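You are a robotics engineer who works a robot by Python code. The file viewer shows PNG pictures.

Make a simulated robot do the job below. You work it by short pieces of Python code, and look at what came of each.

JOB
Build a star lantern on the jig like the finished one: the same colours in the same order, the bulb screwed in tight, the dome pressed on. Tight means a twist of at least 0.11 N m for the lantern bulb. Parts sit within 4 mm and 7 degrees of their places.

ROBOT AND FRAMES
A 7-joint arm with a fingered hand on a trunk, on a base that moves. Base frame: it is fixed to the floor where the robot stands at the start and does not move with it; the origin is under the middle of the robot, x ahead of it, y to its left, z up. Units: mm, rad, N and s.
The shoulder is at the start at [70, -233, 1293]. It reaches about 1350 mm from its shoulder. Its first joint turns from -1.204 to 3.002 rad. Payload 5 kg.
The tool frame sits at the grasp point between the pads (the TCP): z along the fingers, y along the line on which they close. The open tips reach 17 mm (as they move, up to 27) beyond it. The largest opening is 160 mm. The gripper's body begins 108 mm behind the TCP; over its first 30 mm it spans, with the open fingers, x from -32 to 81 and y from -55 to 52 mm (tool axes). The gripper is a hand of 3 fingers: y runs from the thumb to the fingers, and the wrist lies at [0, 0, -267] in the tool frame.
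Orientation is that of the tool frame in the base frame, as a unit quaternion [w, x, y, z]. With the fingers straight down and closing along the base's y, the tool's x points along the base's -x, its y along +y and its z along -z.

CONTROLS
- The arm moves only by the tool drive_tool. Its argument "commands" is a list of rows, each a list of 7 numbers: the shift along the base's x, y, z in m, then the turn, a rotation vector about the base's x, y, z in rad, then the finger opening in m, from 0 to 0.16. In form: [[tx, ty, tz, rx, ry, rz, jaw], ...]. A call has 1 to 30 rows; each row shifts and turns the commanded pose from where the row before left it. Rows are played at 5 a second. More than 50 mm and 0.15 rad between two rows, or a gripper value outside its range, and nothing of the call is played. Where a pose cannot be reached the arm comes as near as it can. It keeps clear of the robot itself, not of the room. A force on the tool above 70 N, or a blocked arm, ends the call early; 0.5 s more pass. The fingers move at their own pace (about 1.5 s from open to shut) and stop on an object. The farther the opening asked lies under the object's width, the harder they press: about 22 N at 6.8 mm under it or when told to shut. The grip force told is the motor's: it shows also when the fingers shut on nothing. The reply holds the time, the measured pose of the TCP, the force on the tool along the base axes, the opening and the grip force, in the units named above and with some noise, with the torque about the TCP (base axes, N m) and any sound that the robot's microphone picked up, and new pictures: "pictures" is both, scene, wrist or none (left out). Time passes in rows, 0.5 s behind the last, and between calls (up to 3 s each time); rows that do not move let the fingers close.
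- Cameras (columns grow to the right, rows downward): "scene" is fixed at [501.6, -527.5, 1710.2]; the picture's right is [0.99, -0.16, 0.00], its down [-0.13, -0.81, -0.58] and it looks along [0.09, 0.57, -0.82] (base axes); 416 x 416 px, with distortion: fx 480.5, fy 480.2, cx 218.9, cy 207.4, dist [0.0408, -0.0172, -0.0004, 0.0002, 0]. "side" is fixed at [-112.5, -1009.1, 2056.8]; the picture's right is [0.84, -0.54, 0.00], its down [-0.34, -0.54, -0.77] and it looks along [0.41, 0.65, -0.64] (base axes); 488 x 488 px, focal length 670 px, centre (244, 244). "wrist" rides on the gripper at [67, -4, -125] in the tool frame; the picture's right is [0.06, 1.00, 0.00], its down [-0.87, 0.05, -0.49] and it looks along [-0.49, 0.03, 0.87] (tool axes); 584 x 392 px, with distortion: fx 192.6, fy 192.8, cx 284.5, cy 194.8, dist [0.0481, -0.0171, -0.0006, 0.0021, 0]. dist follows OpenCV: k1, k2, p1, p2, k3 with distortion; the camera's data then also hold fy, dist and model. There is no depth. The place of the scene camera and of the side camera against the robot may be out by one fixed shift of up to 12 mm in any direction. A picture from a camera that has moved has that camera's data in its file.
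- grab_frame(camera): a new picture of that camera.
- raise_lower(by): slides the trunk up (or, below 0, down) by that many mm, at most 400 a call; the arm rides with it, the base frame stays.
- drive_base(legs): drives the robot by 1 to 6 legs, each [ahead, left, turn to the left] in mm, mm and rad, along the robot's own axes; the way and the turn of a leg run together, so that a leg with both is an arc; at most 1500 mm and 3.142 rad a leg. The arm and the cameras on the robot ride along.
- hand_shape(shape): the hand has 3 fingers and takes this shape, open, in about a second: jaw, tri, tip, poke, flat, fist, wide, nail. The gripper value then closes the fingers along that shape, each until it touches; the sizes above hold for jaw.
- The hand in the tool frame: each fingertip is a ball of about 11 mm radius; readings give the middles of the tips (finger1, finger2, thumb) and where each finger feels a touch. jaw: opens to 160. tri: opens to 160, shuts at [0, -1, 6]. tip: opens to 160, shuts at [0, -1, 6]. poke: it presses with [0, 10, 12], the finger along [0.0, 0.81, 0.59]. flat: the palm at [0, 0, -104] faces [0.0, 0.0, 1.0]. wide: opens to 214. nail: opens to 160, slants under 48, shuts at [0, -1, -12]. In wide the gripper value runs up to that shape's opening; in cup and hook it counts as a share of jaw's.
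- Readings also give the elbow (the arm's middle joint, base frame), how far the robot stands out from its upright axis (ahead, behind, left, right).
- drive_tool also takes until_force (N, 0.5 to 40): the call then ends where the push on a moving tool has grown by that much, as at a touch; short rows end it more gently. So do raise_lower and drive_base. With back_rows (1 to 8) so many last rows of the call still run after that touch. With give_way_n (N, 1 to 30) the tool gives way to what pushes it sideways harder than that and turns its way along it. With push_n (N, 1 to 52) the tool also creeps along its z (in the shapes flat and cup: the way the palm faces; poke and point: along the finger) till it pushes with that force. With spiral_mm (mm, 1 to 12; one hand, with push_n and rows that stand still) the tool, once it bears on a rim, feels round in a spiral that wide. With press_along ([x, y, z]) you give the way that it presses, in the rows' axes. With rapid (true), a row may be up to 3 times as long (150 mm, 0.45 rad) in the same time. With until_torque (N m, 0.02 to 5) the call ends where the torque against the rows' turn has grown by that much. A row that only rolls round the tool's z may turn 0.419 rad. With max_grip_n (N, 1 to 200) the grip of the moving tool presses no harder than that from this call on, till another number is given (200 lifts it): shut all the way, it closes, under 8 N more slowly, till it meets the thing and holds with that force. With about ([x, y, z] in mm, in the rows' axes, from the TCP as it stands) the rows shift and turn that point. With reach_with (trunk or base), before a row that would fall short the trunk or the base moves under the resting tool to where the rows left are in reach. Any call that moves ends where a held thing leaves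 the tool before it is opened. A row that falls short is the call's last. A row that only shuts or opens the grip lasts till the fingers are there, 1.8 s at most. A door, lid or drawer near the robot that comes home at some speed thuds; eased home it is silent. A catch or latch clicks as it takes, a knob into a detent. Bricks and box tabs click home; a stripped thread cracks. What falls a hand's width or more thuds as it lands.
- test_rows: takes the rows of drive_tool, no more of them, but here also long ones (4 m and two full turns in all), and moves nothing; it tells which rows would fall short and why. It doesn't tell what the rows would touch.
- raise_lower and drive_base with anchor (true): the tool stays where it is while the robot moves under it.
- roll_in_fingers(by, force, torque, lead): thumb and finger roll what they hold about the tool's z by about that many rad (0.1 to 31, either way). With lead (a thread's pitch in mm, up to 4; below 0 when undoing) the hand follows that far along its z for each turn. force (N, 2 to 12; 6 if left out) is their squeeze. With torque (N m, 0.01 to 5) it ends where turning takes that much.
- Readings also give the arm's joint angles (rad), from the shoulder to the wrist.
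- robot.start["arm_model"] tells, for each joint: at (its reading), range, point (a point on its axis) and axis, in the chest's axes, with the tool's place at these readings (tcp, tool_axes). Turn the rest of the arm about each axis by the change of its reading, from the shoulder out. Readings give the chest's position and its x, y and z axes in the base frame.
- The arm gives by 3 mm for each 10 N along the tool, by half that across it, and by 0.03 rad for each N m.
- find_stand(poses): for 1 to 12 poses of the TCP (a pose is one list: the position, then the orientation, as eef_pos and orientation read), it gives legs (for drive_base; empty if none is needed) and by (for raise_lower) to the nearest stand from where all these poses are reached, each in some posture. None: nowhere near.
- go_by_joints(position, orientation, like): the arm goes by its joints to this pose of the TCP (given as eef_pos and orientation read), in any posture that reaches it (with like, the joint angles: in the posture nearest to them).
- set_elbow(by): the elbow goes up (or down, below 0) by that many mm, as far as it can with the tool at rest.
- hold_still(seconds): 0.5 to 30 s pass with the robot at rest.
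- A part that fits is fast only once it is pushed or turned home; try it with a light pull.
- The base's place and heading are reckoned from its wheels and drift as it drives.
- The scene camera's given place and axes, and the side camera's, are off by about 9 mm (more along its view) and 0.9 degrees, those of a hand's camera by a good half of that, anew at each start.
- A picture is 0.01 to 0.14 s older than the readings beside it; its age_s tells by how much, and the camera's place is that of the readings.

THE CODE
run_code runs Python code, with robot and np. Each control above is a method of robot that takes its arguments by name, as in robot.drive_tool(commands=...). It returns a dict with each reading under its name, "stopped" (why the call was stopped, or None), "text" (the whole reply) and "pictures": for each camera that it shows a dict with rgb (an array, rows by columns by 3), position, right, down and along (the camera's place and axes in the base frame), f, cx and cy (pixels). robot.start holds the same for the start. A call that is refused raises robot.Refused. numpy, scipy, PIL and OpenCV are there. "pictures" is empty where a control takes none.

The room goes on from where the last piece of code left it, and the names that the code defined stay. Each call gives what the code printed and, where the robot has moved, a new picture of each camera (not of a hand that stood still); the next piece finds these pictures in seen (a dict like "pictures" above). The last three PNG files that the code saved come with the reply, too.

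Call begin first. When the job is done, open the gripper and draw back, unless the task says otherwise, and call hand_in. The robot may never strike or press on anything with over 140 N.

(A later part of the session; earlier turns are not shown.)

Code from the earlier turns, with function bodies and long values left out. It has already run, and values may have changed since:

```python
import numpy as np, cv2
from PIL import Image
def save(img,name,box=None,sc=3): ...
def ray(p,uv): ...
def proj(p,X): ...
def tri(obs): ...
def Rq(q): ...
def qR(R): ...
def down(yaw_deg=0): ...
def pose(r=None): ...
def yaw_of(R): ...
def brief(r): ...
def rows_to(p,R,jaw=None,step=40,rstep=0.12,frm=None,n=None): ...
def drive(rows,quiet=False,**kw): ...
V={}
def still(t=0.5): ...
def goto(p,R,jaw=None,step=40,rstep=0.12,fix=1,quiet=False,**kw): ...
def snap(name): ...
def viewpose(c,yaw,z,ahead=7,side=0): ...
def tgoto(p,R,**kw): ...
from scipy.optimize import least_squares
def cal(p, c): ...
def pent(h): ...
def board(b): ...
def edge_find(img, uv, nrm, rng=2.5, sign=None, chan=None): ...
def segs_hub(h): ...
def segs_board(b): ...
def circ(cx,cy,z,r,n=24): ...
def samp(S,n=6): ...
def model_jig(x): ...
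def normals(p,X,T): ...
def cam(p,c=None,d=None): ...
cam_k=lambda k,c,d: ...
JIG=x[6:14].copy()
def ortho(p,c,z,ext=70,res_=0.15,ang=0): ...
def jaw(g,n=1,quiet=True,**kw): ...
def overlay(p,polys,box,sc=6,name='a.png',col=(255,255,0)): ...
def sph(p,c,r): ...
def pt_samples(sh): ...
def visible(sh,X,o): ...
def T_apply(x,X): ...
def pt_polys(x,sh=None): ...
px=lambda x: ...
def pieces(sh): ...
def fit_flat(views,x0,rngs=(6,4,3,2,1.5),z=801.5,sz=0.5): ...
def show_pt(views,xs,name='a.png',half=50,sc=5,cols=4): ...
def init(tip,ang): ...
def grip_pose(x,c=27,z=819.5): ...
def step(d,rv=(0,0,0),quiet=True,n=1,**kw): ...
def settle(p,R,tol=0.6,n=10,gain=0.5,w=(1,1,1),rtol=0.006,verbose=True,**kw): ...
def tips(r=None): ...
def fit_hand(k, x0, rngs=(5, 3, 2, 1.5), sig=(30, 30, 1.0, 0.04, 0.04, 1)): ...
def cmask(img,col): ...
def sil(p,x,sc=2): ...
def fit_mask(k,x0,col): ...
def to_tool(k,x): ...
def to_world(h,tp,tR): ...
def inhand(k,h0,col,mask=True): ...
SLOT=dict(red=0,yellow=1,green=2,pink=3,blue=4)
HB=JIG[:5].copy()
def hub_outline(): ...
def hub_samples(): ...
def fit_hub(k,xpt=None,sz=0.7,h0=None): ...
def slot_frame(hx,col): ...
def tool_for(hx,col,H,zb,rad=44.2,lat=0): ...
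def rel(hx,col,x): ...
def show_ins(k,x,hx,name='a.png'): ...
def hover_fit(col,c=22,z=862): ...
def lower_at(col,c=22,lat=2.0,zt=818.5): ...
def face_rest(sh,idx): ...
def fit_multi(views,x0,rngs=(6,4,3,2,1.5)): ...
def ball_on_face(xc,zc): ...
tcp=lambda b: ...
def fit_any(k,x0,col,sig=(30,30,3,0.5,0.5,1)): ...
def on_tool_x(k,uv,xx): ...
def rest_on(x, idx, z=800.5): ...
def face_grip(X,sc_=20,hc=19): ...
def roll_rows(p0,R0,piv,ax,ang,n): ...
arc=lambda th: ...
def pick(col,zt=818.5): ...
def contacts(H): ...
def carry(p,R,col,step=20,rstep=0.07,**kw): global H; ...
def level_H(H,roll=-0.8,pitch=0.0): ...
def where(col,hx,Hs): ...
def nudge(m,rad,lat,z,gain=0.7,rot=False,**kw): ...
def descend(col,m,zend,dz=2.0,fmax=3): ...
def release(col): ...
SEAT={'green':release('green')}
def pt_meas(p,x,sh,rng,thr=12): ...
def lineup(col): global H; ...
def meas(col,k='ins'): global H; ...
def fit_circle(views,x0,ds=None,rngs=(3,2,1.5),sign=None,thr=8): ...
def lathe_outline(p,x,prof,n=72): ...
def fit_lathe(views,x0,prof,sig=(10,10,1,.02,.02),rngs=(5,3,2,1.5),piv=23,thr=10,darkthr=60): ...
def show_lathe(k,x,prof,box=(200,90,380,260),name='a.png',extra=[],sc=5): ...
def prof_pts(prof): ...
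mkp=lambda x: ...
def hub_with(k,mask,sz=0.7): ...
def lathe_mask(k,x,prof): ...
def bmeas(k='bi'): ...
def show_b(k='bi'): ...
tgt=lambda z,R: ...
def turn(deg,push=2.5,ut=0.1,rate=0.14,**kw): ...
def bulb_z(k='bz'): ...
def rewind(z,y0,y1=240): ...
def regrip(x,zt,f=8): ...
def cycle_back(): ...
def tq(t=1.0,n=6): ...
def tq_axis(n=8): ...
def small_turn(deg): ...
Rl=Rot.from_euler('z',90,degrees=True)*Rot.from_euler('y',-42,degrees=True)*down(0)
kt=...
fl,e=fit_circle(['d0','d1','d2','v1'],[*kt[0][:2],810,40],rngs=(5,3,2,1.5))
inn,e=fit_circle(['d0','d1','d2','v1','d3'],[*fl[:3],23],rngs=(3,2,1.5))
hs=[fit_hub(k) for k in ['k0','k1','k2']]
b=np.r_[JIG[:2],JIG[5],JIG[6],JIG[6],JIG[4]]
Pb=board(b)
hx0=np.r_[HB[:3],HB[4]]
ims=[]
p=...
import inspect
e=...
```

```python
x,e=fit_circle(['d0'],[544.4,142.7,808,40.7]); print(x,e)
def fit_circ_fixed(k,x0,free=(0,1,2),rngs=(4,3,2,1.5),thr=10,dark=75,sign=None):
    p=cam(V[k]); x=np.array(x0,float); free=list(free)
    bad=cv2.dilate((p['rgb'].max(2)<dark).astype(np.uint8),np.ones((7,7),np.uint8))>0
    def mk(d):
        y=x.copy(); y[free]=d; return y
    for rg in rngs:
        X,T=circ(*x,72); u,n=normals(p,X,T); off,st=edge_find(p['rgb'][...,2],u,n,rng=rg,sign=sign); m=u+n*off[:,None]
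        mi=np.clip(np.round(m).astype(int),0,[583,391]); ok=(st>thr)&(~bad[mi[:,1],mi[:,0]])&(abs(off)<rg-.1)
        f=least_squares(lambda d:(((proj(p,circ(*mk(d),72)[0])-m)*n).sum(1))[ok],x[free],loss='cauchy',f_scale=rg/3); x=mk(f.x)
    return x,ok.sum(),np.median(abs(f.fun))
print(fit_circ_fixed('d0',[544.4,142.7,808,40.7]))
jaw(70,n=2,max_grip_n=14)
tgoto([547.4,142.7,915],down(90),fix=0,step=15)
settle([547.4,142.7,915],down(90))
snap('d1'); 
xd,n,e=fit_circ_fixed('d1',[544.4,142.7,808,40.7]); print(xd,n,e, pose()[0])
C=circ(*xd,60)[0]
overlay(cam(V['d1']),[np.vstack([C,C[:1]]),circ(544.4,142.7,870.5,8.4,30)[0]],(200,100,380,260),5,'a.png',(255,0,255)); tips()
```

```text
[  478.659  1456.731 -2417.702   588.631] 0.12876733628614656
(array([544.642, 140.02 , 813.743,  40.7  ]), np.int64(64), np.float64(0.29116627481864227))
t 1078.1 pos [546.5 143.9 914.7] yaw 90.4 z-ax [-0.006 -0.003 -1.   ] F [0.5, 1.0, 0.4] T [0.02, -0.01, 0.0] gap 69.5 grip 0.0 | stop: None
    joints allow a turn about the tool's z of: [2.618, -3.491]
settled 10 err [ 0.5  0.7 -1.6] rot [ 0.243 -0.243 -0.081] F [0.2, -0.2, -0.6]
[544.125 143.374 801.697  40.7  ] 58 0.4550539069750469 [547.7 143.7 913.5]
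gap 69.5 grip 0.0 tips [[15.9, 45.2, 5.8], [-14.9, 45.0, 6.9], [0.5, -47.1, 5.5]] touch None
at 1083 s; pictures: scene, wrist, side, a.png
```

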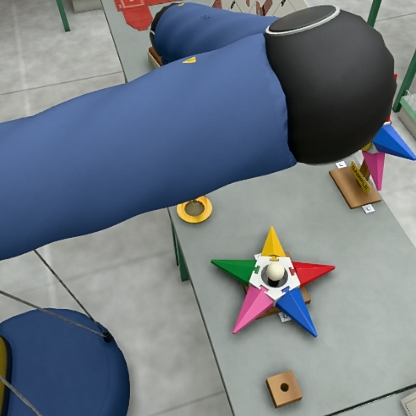

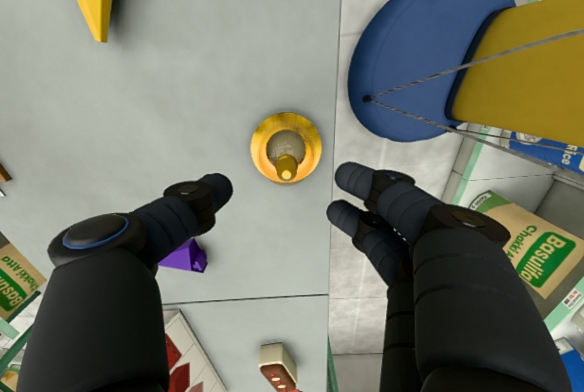

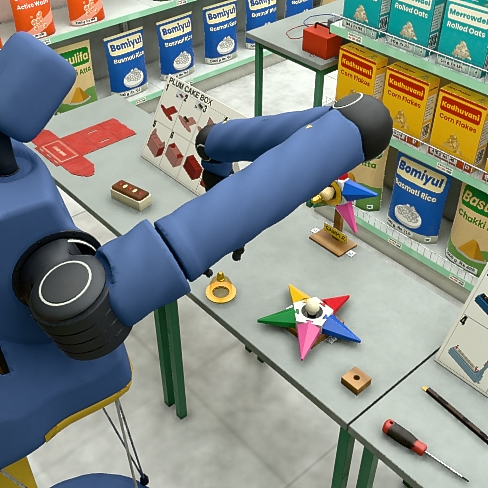

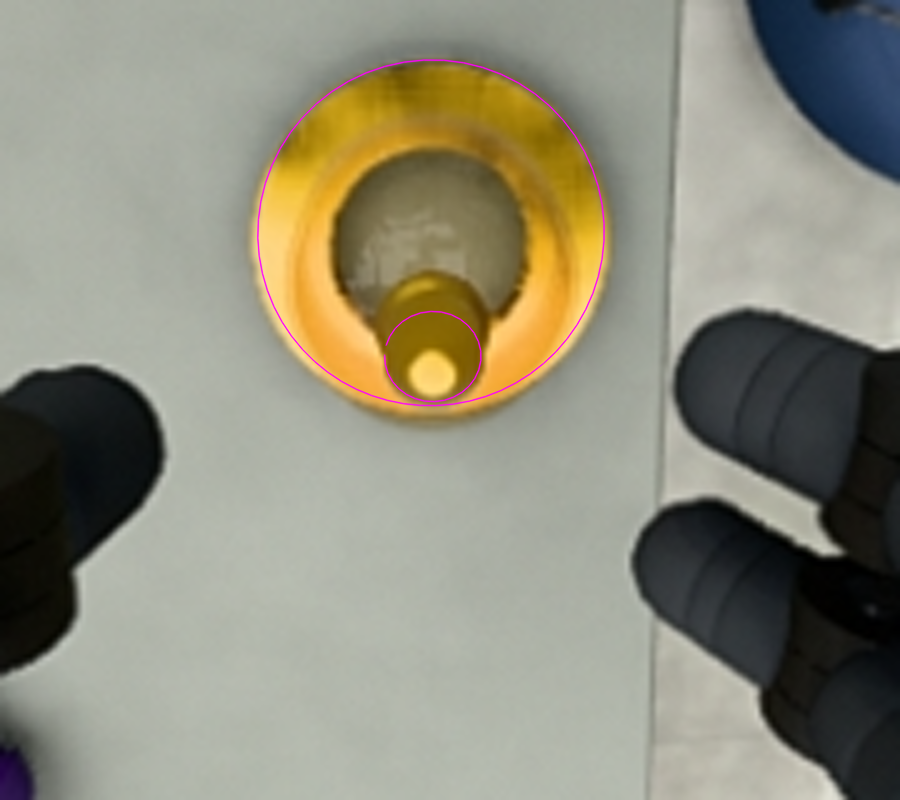

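```python
def gold_fit(k,x0,free=(0,1),name=None,box=(200,100,380,260)):
    # outer edge of the gold flange by colour (R-B)
    p=cam(V[k]); x=np.array(x0,float); free=list(free)
    im=p['rgb'].astype(float); g=np.clip((im[...,0]-im[...,2])/(im[...,0]+im[...,2]+20)*600,0,120)
    bad=cv2.dilate((p['rgb'].max(2)<85).astype(np.uint8),np.ones((7,7),np.uint8))>0
    def mk(d):
        y=x.copy(); y[free]=d; return y
    for rg in (5,3,2,1.5):
        X,T=circ(*x,72); u,n=normals(p,X,T); off,st=edge_find(g,u,n,rng=rg); m=u+n*off[:,None]
        mi=np.clip(np.round(m).astype(int),0,[583,391]); ok=(st>15)&(~bad[mi[:,1],mi[:,0]])&(abs(off)<rg-.1)
        f=least_squares(lambda d:(((proj(p,circ(*mk(d),72)[0])-m)*n).sum(1))[ok],x[free],loss='cauchy',f_scale=rg/3); x=mk(f.x)
    if name:
        C=circ(*x,60)[0]; overlay(p,[np.vstack([C,C[:1]])],box,5,name,(255,0,255))
    return x,ok.sum(),np.median(abs(f.fun))
for k in ('d0','d1'): print(gold_fit(k,[544.4,142.7,808,40.7],(0,1,3)))
tgoto([547.4,142.7,885],down(90),fix=0,step=10,until_force=6)
settle([547.4,142.7,885],down(90),n=4)
snap('d2'); print(gold_fit('d2',[544.4,142.7,808,40.7],(0,1,3),'a.png'),pose()[0])
```

```text
(array([544.02 , 140.611, 808.   ,  42.21 ]), np.int64(60), np.float64(0.09804364770574742))
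(array([544.047, 143.564, 808.   ,  41.862]), np.int64(72), np.float64(0.22542173381005687))
t 1084.7 pos [547.1 141.  886.5] yaw 90.0 z-ax [-0.001 -0.001 -1.   ] F [0.4, 0.2, -0.3] T [-0.02, -0.01, -0.01] gap 69.5 grip 0.1 | stop: None
    joints allow a turn about the tool's z of: [2.618, -3.491]
settled 4 err [ 0.   0.1 -0.3] rot [-0.081  0.081  0.   ] F [0.5, 0.1, 0.6]
(array([544.307, 142.747, 808.   ,  41.806]), np.int64(56), np.float64(0.1392862471708334)) [547.4 142.8 884.7]
at 1087 s; pictures: scene, wrist, side, a.png
```

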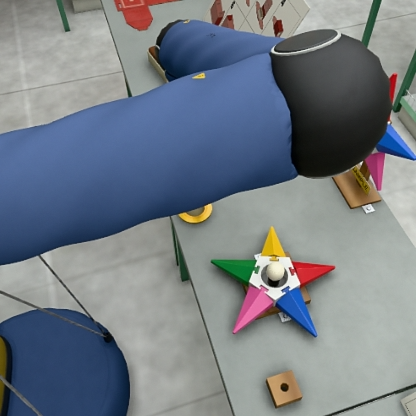

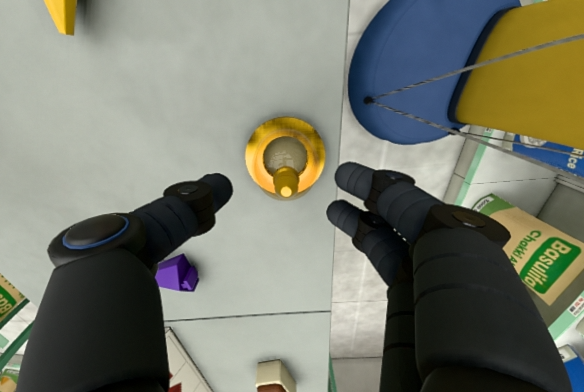

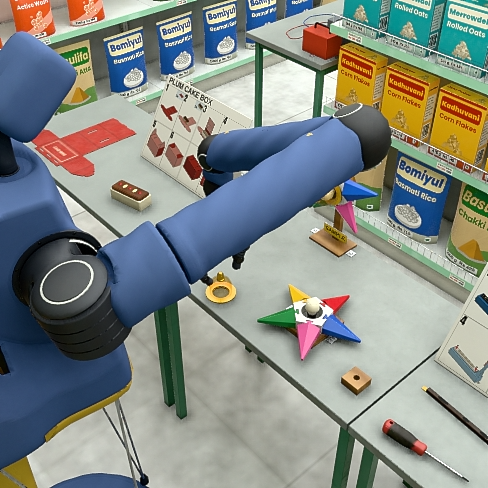

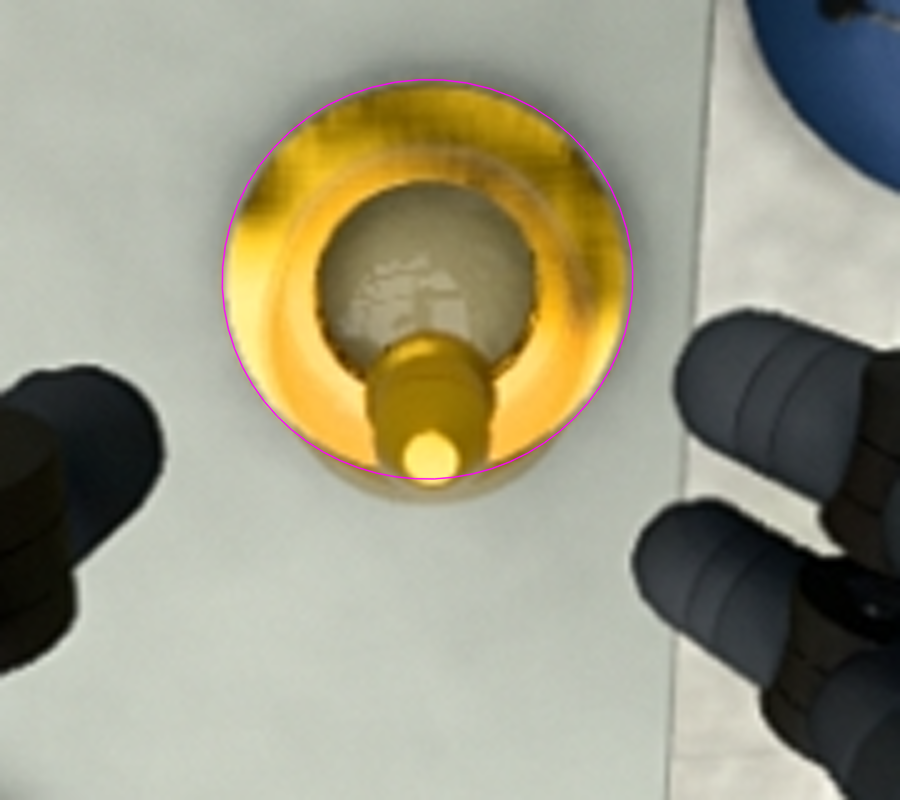

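```python
tgoto([547.4,142.7,871.5],down(90),fix=0,step=7,until_force=6)
settle([547.4,142.7,871.5],down(90),n=5)
snap('d3'); print(gold_fit('d3',[544.4,142.7,808,41.8],(0,1,3)),pose()[0])
for g in (45,30,22):
    r=jaw(g,n=2); print(g,r['force'],r['stopped']); tips()
snap('d4'); print(gold_fit('d4',[544.4,142.7,808,41.8],(0,1),'a.png'),pose()[0])
```

```text
t 1088.4 pos [547.6 141.  871.7] yaw 90.0 z-ax [-0.001 -0.001 -1.   ] F [-0.5, -0.9, -0.4] T [-0.03, 0.02, 0.0] gap 69.5 grip 0.1 | stop: None
    joints allow a turn about the tool's z of: [2.618, -3.491]
settled 2 err [0.1 0.1 0.5] rot [-0.081  0.081  0.   ] F [-0.5, 0.6, 0.5]
(array([544.745, 142.056, 808.   ,  41.637]), np.int64(51), np.float64(0.15658080110876396)) [547.5 142.8 872. ]
45 [-0.2, 0.4, -0.5] None
gap 45.4 grip 0.1 tips [[15.0, 32.7, 6.1], [-15.4, 32.4, 6.2], [-0.7, -34.5, 3.7]] touch None
30 [-0.6, 0.6, -0.2] None
gap 29.9 grip 0.0 tips [[14.6, 25.3, 6.0], [-15.0, 24.6, 5.8], [0.3, -25.7, 4.5]] touch None
22 [-0.8, -0.6, 0.0] None
gap 21.1 grip 0.0 tips [[15.2, 20.7, 5.9], [-15.5, 20.4, 5.9], [0.0, -22.7, 4.9]] touch None
(array([544.596, 142.148, 808.   ,  41.8  ]), np.int64(38), np.float64(0.11098817682542042)) [547.5 142.8 872. ]
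at 1094 s; pictures: scene, wrist, side, a.png
```

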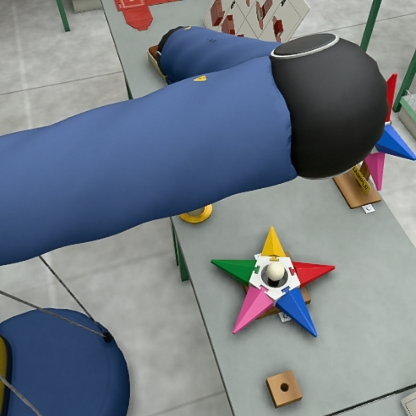

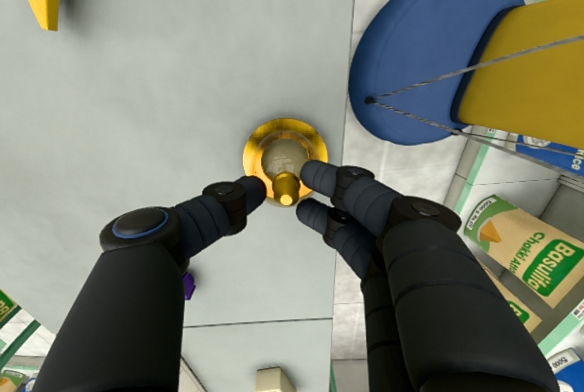

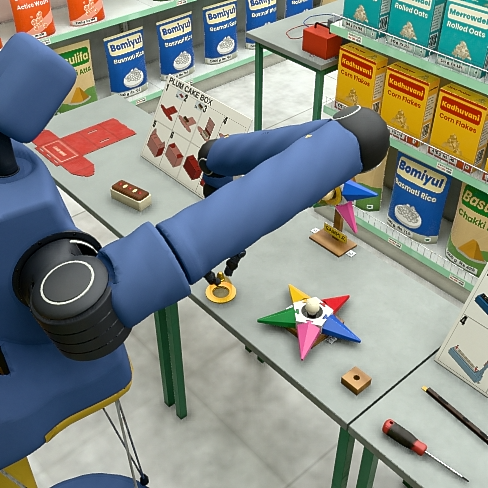

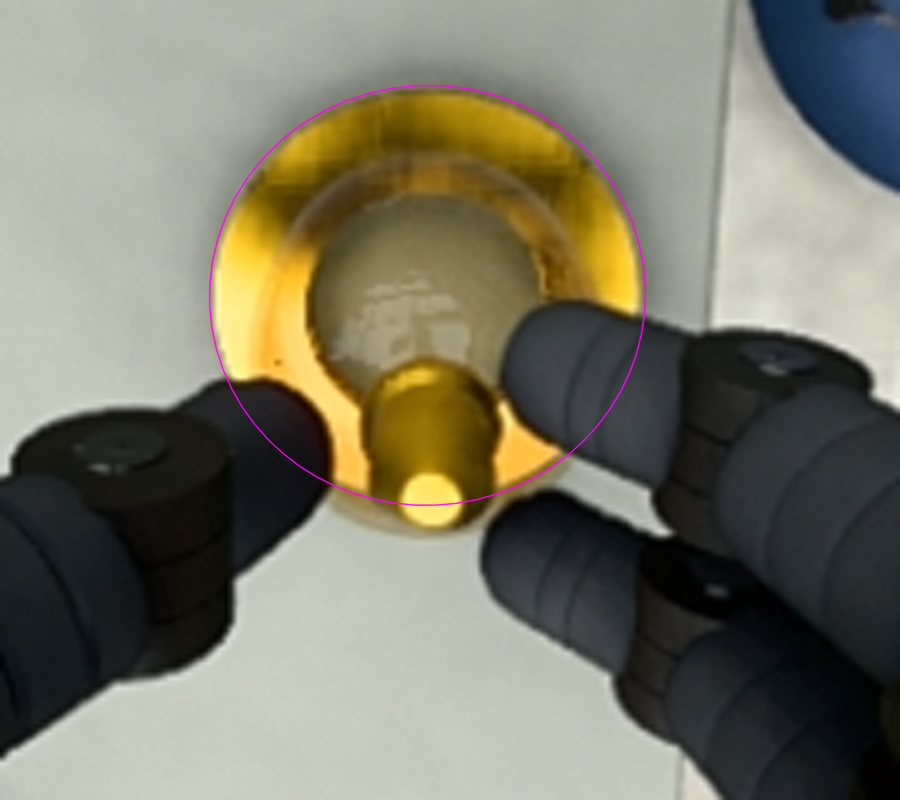

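```python
for g in (15,10,6,0):
    r=jaw(g,n=2,max_grip_n=14); print(g,r['force'],r['stopped']); tips()
r=still(1); print(r['text'])
snap('d5'); print(gold_fit('d5',[544.4,142.7,808,41.8],(0,1),'a.png'),pose()[0])
```

```text
15 [-0.2, 0.8, -1.6] None
gap 15.0 grip 0.1 tips [[15.5, 18.2, 6.0], [-15.0, 18.2, 6.3], [-0.1, -19.0, 5.2]] touch None
10 [-0.2, -0.3, 0.4] None
gap 11.6 grip 5.3 tips [[14.8, 15.6, 5.8], [-16.1, 15.4, 5.7], [-0.8, -17.3, 4.2]] touch [[9.2, 14.1, 17.9], [-8.9, 12.2, 17.9], [0.0, -5.6, 5.5]]
6 [-1.3, 0.8, 3.4] None
gap 10.6 grip 14.3 tips [[14.8, 15.6, 5.8], [-15.2, 13.6, 5.9], [0.3, -15.5, 4.1]] touch [[8.6, 14.5, 19.5], [-8.8, 11.8, 17.0], [0.3, -6.7, 4.0]]
0 [-1.5, 1.7, 4.7] None
gap 10.7 grip 13.8 tips [[14.8, 15.6, 5.8], [-15.2, 13.6, 5.9], [0.3, -15.5, 4.1]] touch [[8.4, 14.2, 19.3], [-9.2, 12.0, 17.6], [0.1, -5.0, 4.7]]
t: 1098.7
eef_pos: [546.2, 142.6, 873.2]
orientation: [0.002, 0.707, -0.707, -0.003]
force: [-2.0, -0.3, 3.9]
mean force: [-1.46, 0.45, 3.84]
torque: [0.01, 0.21, -0.02]
finger_gap: 10.7
grip_force: 13.8
shape: jaw
fingertips: [[14.8, 15.6, 5.8], [-15.2, 13.6, 5.9], [0.3, -15.5, 4.1]]
touch: [[8.9, 13.6, 18.8], [-9.5, 13.0, 16.9], [-0.1, -5.1, 4.1]]
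joint angles: [1.824, 0.04, -2.028, 2.002, -1.063, 0.056, 0.342]
elbow: [619.2, -222.0, 1439.0]
trunk travel left (down, up): [-707.0, 233.0]
robot x, y, heading: [1.9, 2.3, -0.002]
stands out: [710.0, 280.0, 280.0, 320.0]
chest position: [5.5, -2.6, 1314.0]
chest axes: [[1.0, 0.0, -0.0043], [0.0, 1.0, 0.0013], [0.0043, -0.0013, 1.0]]
(array([547.122, 141.651, 808.   ,  41.8  ]), np.int64(33), np.float64(0.27873852874843247)) [546.2 142.6 873.2]
at 1099 s; pictures: scene, wrist, side, a.png
```

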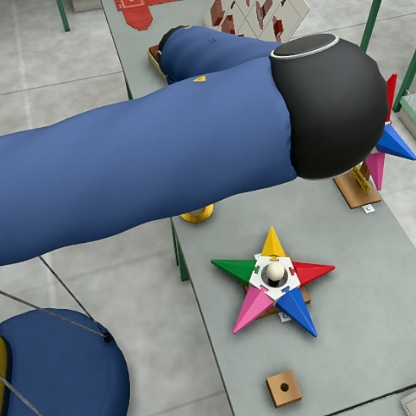

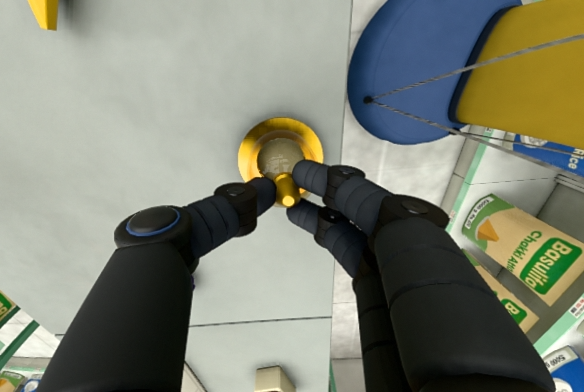

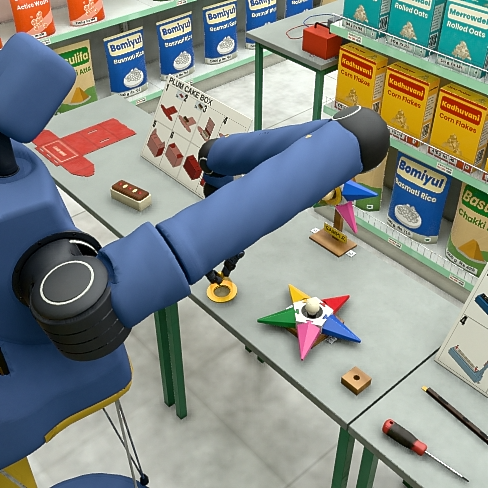

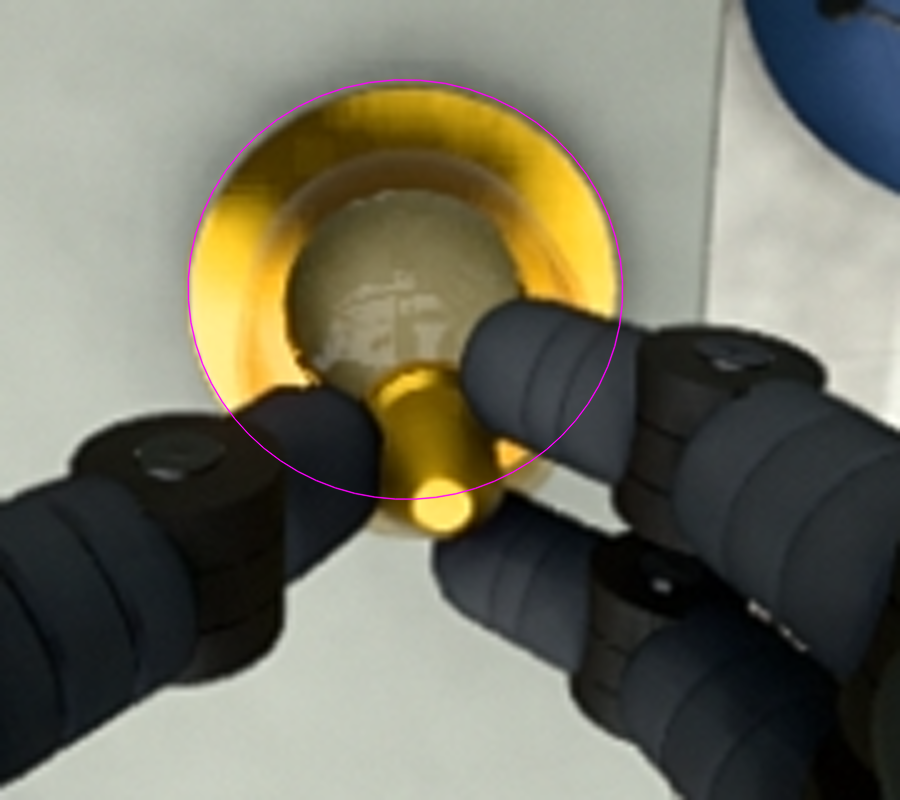

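```python
for g in (9,13,17,25,50,85):
    r=jaw(g,n=2); print(g,r['force'],r['stopped'],r['finger_gap'],r['grip_force'])
still(1)
snap('d6'); xd,n,e=gold_fit('d6',[545.4,142.7,808,41.8],(0,1,3),'a.png'); print(xd,n,e,pose()[0])
```

```text
9 [0.6, -0.1, 3.1] None 9.7 2.8
13 [0.6, -0.9, 1.5] None 12.2 0.2
17 [1.0, 0.1, 3.2] None 16.0 0.0
25 [-0.3, 0.4, -0.1] None 23.3 0.1
50 [0.3, 0.0, -0.2] None 48.8 0.2
85 [0.6, -0.6, -0.5] None 84.7 0.0
[546.856 144.756 808.     41.504] 53 0.15482749337448956 [546.5 144.1 872.2]
at 1107 s; pictures: scene, wrist, side, a.png
```

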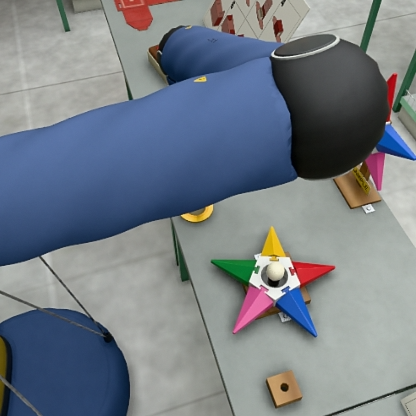

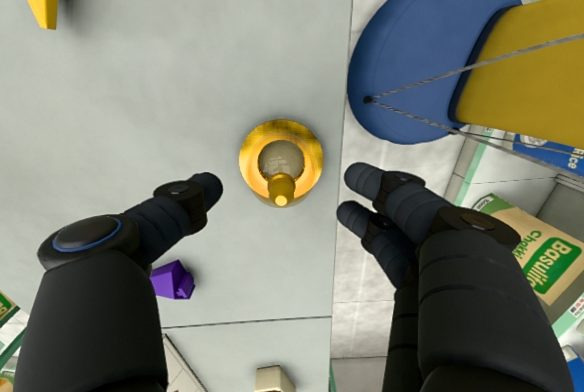

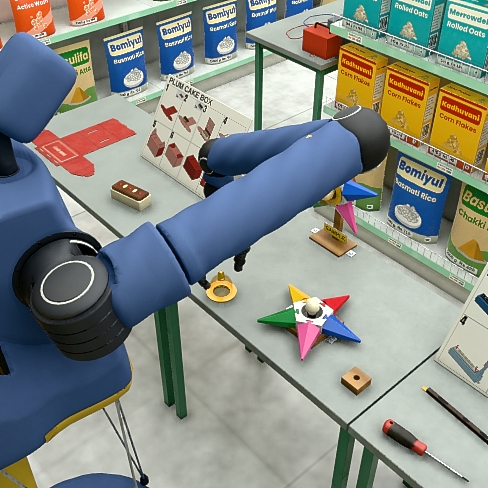

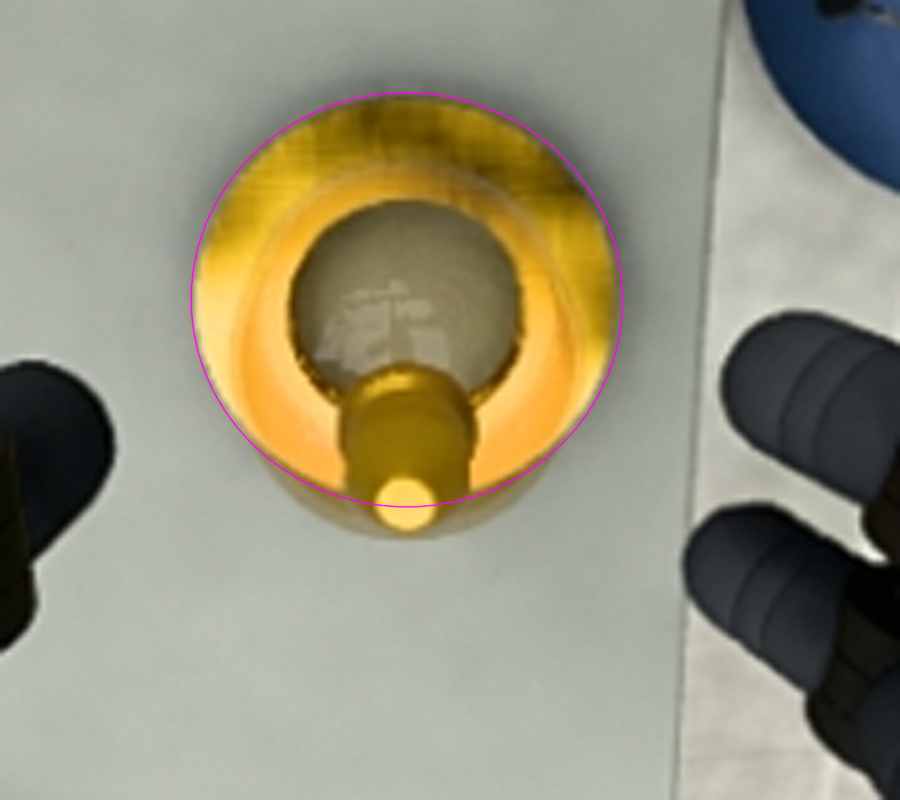

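```python
tgt=[547.5,144.5,850]
tgoto(tgt,down(90),fix=0,step=8,until_force=5); settle(tgt,down(90),n=3)
tgt=[547.5,144.5,832]
tgoto(tgt,down(90),fix=0,step=6,until_force=5); settle(tgt,down(90),n=5)
r=jaw(70,n=2)
snap('d7'); xd,n,e=gold_fit('d7',[546.9,144.7,808,41.4],(0,1,3),'a.png',(200,110,380,280)); print(xd,n,e,pose()[0]); tips()
print(to_tool('d7',np.r_[xd[:3],0,0,0])[:3])
```

```text
t 1108.0 pos [547.  145.1 850.6] yaw 90.2 z-ax [ 0.007  0.001 -1.   ] F [-0.7, -0.4, 0.0] T [-0.01, -0.03, 0.01] gap 84.7 grip 0.1 | stop: None
    joints allow a turn about the tool's z of: [2.618, -3.491]
settled 3 err [ 0.  -1.2 -0.6] rot [ 0.081 -0.405  0.162] F [-0.6, 0.1, -0.1]
t 1110.3 pos [546.3 144.7 830.7] yaw 89.8 z-ax [-0.006 -0.003 -1.   ] F [0.8, 0.5, 0.1] T [0.0, -0.03, 0.01] gap 84.7 grip 0.0 | stop: None
    joints allow a turn about the tool's z of: [2.793, -3.491]
settled 5 err [-0.4  1.5  1. ] rot [0.081 0.243 0.081] F [0.0, 0.3, 0.1]
[546.385 146.039 808.     41.824] 24 0.23091935326433155 [547.1 145.9 833. ]
gap 69.6 grip 0.1 tips [[15.1, 44.9, 6.5], [-14.3, 44.8, 5.8], [-0.3, -47.4, 4.6]] touch None
[-0.105  0.608 25.003]
at 1115 s; pictures: scene, wrist, side, a.png
```

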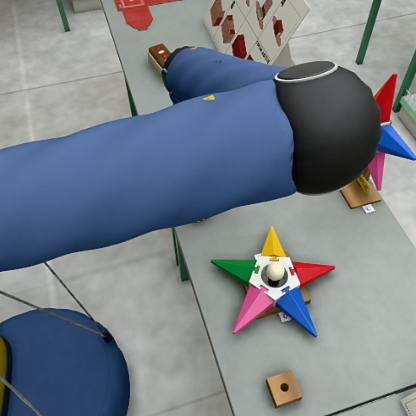

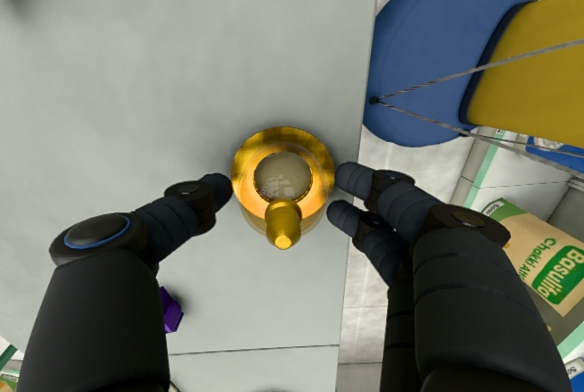

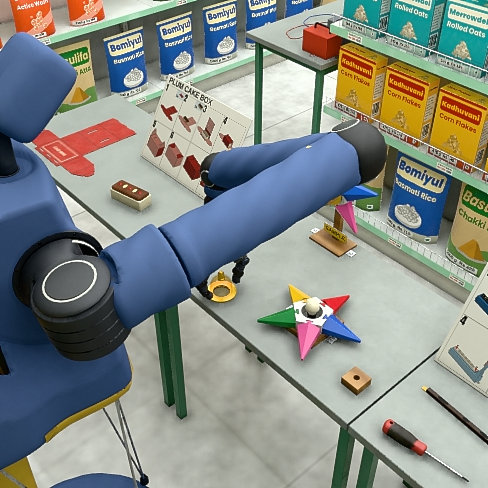

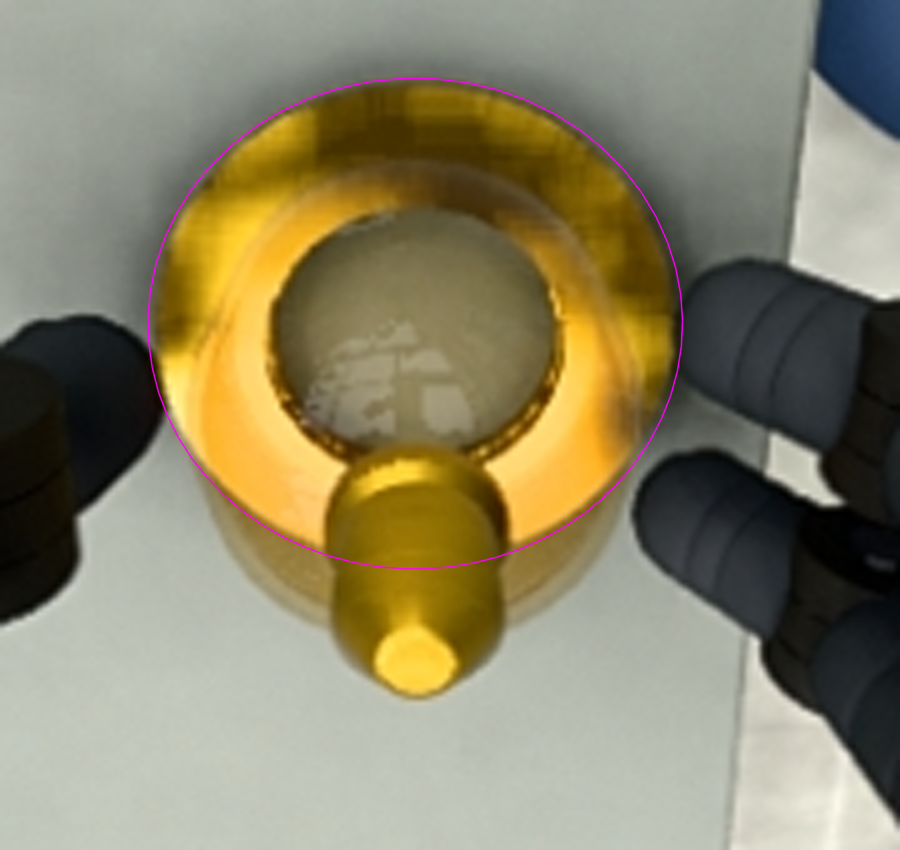

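```python
for g in (64,60,56,52,45):
    r=jaw(g,n=2,max_grip_n=13); print(g,r['force'],r['stopped']); tips()
r=still(1); print(r['mean force'],r['torque']); tips()
snap('d8'); xd,n,e=gold_fit('d8',[546.4,146,808,41.8],(0,1),'a.png',(200,110,380,280)); print(xd,n,e,pose()[0])
print(to_tool('d8',np.r_[xd[:3],0,0,0])[:3])
```

```text
64 [0.5, 0.5, 0.0] None
gap 63.6 grip 0.1 tips [[14.3, 41.7, 6.6], [-15.2, 41.5, 5.5], [0.1, -43.4, 5.7]] touch None
60 [0.3, 0.0, 0.3] None
gap 57.8 grip 0.1 tips [[15.1, 38.4, 6.4], [-14.8, 38.3, 5.8], [0.2, -39.9, 4.1]] touch None
56 [0.4, 0.1, 0.5] None
gap 55.7 grip 0.1 tips [[14.8, 39.2, 7.3], [-14.8, 38.3, 5.8], [-0.3, -40.1, 5.2]] touch None
52 [-0.1, -0.1, -0.5] None
gap 53.4 grip 4.1 tips [[14.8, 36.8, 6.3], [-15.2, 38.0, 5.8], [0.2, -38.5, 4.3]] touch [[11.4, 29.9, 5.9], [-11.3, 29.9, 5.6], [-0.3, -28.6, 4.5]]
45 [-0.1, 0.1, -0.3] None
gap 53.1 grip 12.7 tips [[14.8, 36.8, 6.3], [-15.6, 36.8, 6.4], [0.0, -38.3, 3.9]] touch [[11.0, 30.3, 5.2], [-11.4, 29.7, 5.9], [-1.2, -28.0, 5.9]]
[0.02, 0.0, -0.01] [-0.01, 0.04, -0.03]
gap 53.1 grip 12.6 tips [[14.8, 36.8, 6.3], [-15.6, 36.8, 6.4], [0.0, -38.3, 3.9]] touch [[10.8, 28.9, 4.9], [-10.9, 29.2, 6.2], [-1.2, -27.9, 4.7]]
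[545.495 146.111 808.     41.8  ] 18 0.10548495223202133 [547.1 145.9 832.9]
[-0.178  1.499 24.907]
at 1120 s; pictures: scene, wrist, side, a.png
```

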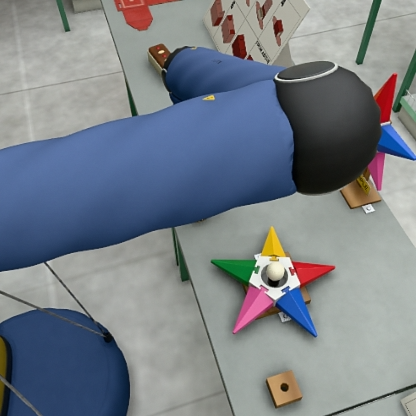

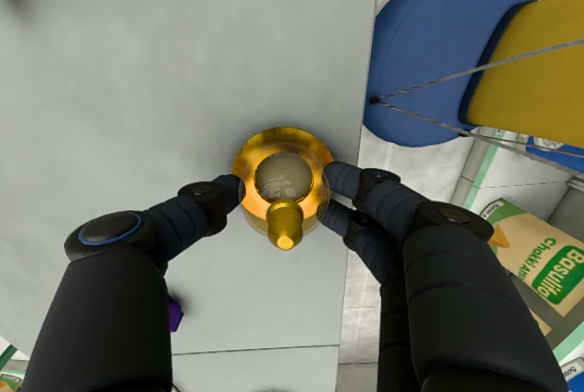

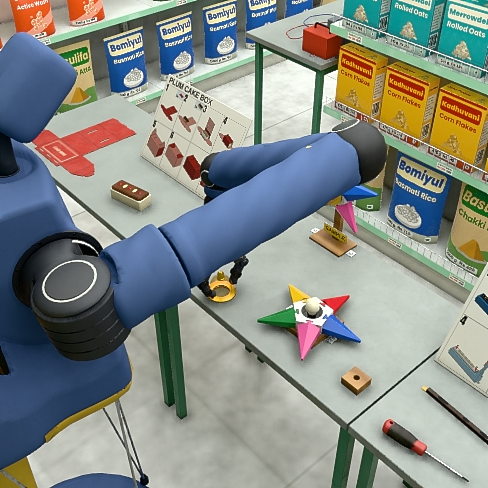

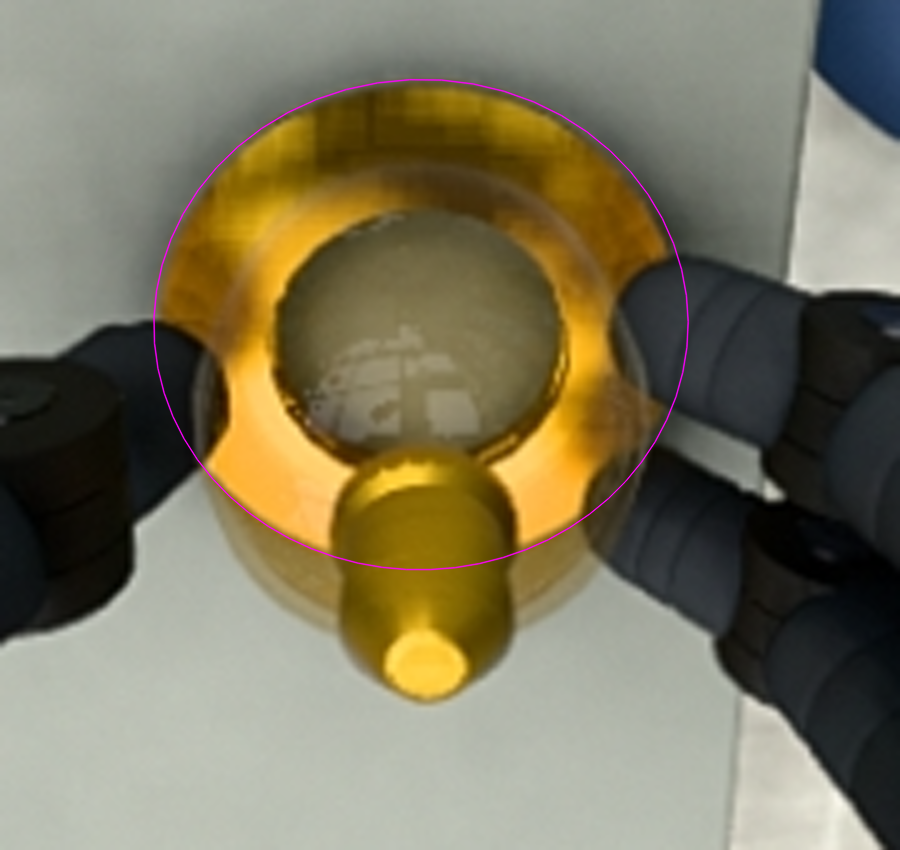

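```python
def held_dome(k,name=None):
    p=V[k]; c=p['tp']+p['tR'].apply([-0.2,1.5,24.9])
    x,n,e=gold_fit(k,[*c,41.8],(0,1),name,(200,110,380,280)); h=to_tool(k,np.r_[x[:3],0,0,0])[:3]
    return x,h,n,e
step([0,0,10],n=3); r=still(1); print(r['mean force']); tips()
snap('d9'); print(held_dome('d9'))
still(2); snap('d10'); print(held_dome('d10','a.png')); tips()
```

```text
[0.25, -0.02, -0.36]
gap 53.1 grip 12.5 tips [[14.8, 36.8, 6.3], [-15.6, 36.8, 6.4], [0.0, -38.3, 3.9]] touch [[10.3, 29.9, 5.8], [-11.5, 30.3, 5.3], [-0.6, -28.0, 5.5]]
(array([546.16 , 145.463, 816.507,  41.8  ]), array([-0.13 ,  1.634, 24.9  ]), np.int64(18), np.float64(0.11488383686460904))
(array([546.138, 145.435, 816.507,  41.8  ]), array([-0.103,  1.656, 24.901]), np.int64(17), np.float64(0.09512109630275813))
gap 53.1 grip 13.0 tips [[14.8, 36.8, 6.3], [-15.6, 36.8, 6.4], [0.0, -38.3, 3.9]] touch [[11.3, 28.6, 5.7], [-11.4, 30.1, 6.2], [-0.6, -28.0, 5.8]]
at 1125 s; pictures: scene, wrist, side, a.png
```

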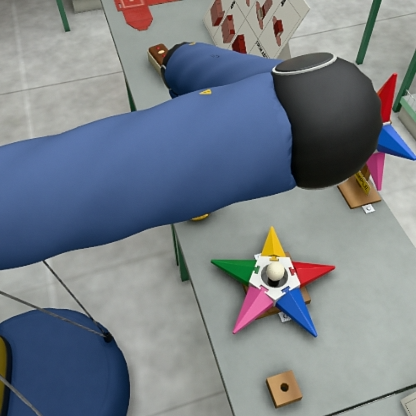

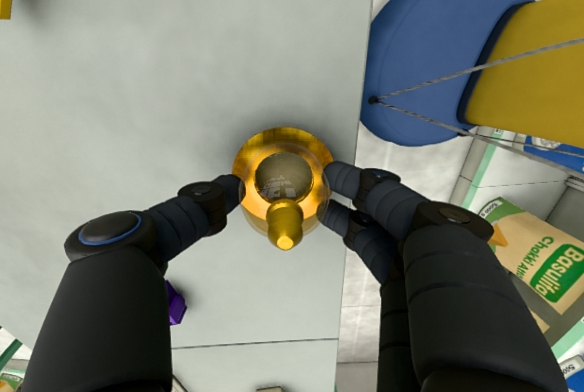

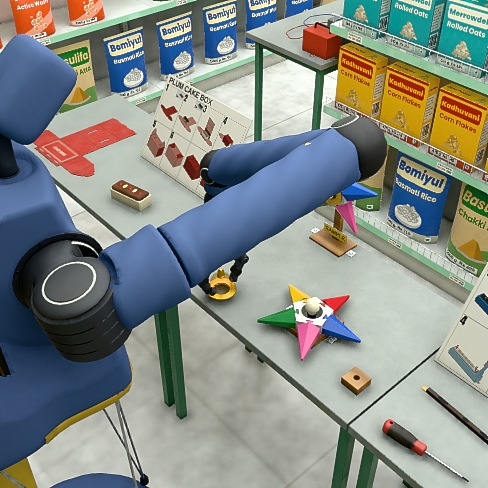

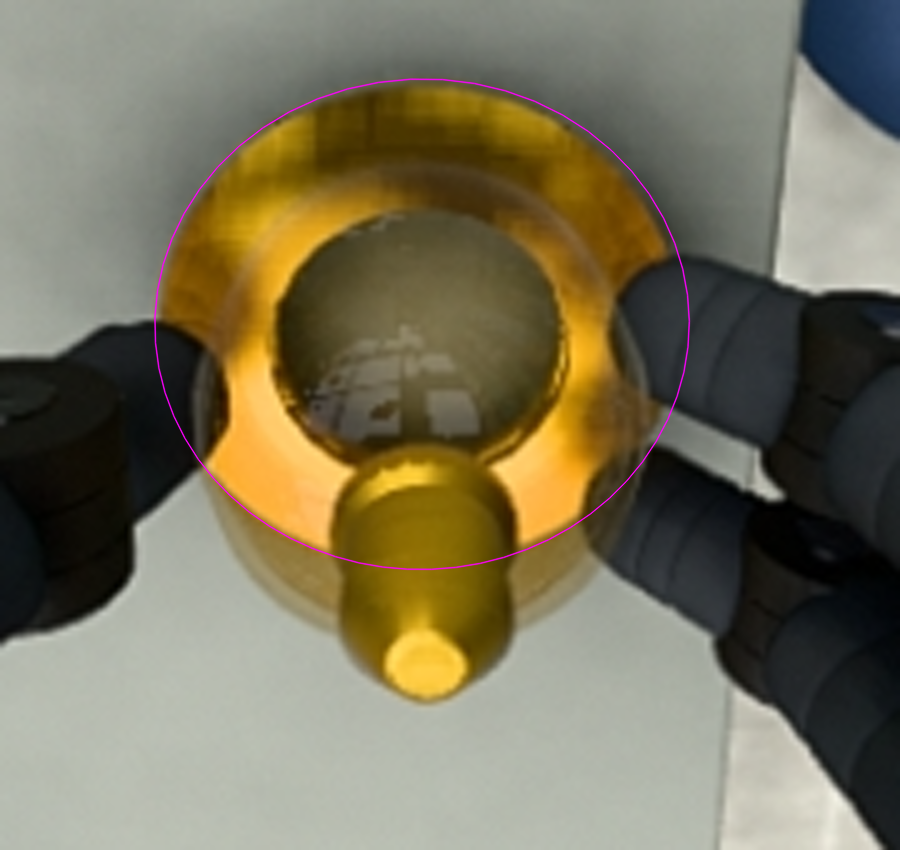

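```python
hd=np.array([-0.1,1.6,24.9])
tgoto([547.5,144.5,945],down(90),fix=0,step=20)
Rd=down(60)
pt=np.array([681.3,-79.9,0])-Rd.apply([hd[0],hd[1],0]); pt[2]=942
tgoto(pt,Rd,fix=0,step=20,rstep=0.06); settle(pt,Rd,n=4)
snap('e0'); tips()
def dome_mask(k):
    p=cam(V[k]); tp,tR=V[k]['tp'],V[k]['tR']; m=np.zeros(p['rgb'].shape[:2],np.uint8); P=[]
    for z,r in ((29,42),(24.9,42),(-1,32),(-15,26),(-44,9)):
        P.append(tp+tR.apply(circ(hd[0],hd[1],z,r,40)[0]))
    u=proj(p,np.vstack(P)); cv2.fillConvexPoly(m,cv2.convexHull(np.round(u).astype(np.int32)),1); return m>0
hx,n,e=hub_with('e0',dome_mask('e0')); print(hx[:3],np.degrees(hx[3]),n,e)
save(V['e0']['rgb'],'a.png',(170,60,410,300),4)
```

```text
t 1127.0 pos [549.8 145.8 946.1] yaw 90.1 z-ax [-0.004  0.001 -1.   ] F [-0.1, -0.1, -1.0] T [-0.04, 0.01, -0.02] gap 53.1 grip 13.0 | stop: None
    touch: [[10.6, 29.4, 6.1], [-11.0, 29.6, 5.5], [-0.4, -29.1, 4.7]]
    joints allow a turn about the tool's z of: [2.618, -3.491]
t 1130.3 pos [680.7 -81.7 942.9] yaw 60.0 z-ax [ 0.002  0.001 -1.   ] F [0.4, -0.8, -0.4] T [0.04, 0.02, -0.01] gap 53.1 grip 12.8 | stop: None
    touch: [[11.3, 28.4, 6.5], [-10.9, 29.6, 5.6], [-0.9, -28.7, 5.3]]
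    joints allow a turn about the tool's z of: [2.618, -3.491]
settled 4 err [-0.336 -1.113 -0.7  ] rot [-0.042 -0.156  0.101] F [0.3, -0.2, 0.0]
gap 53.1 grip 13.0 tips [[15.9, 36.2, 5.7], [-15.6, 36.8, 6.4], [0.0, -38.3, 3.9]] touch [[10.4, 29.2, 6.3], [-11.2, 30.4, 6.0], [-1.1, -29.2, 4.7]]
[681.788 -81.186 850.536] 5.612866274569974 29 0.1487941760980485
at 1133 s; pictures: scene, wrist, side, a.png
```

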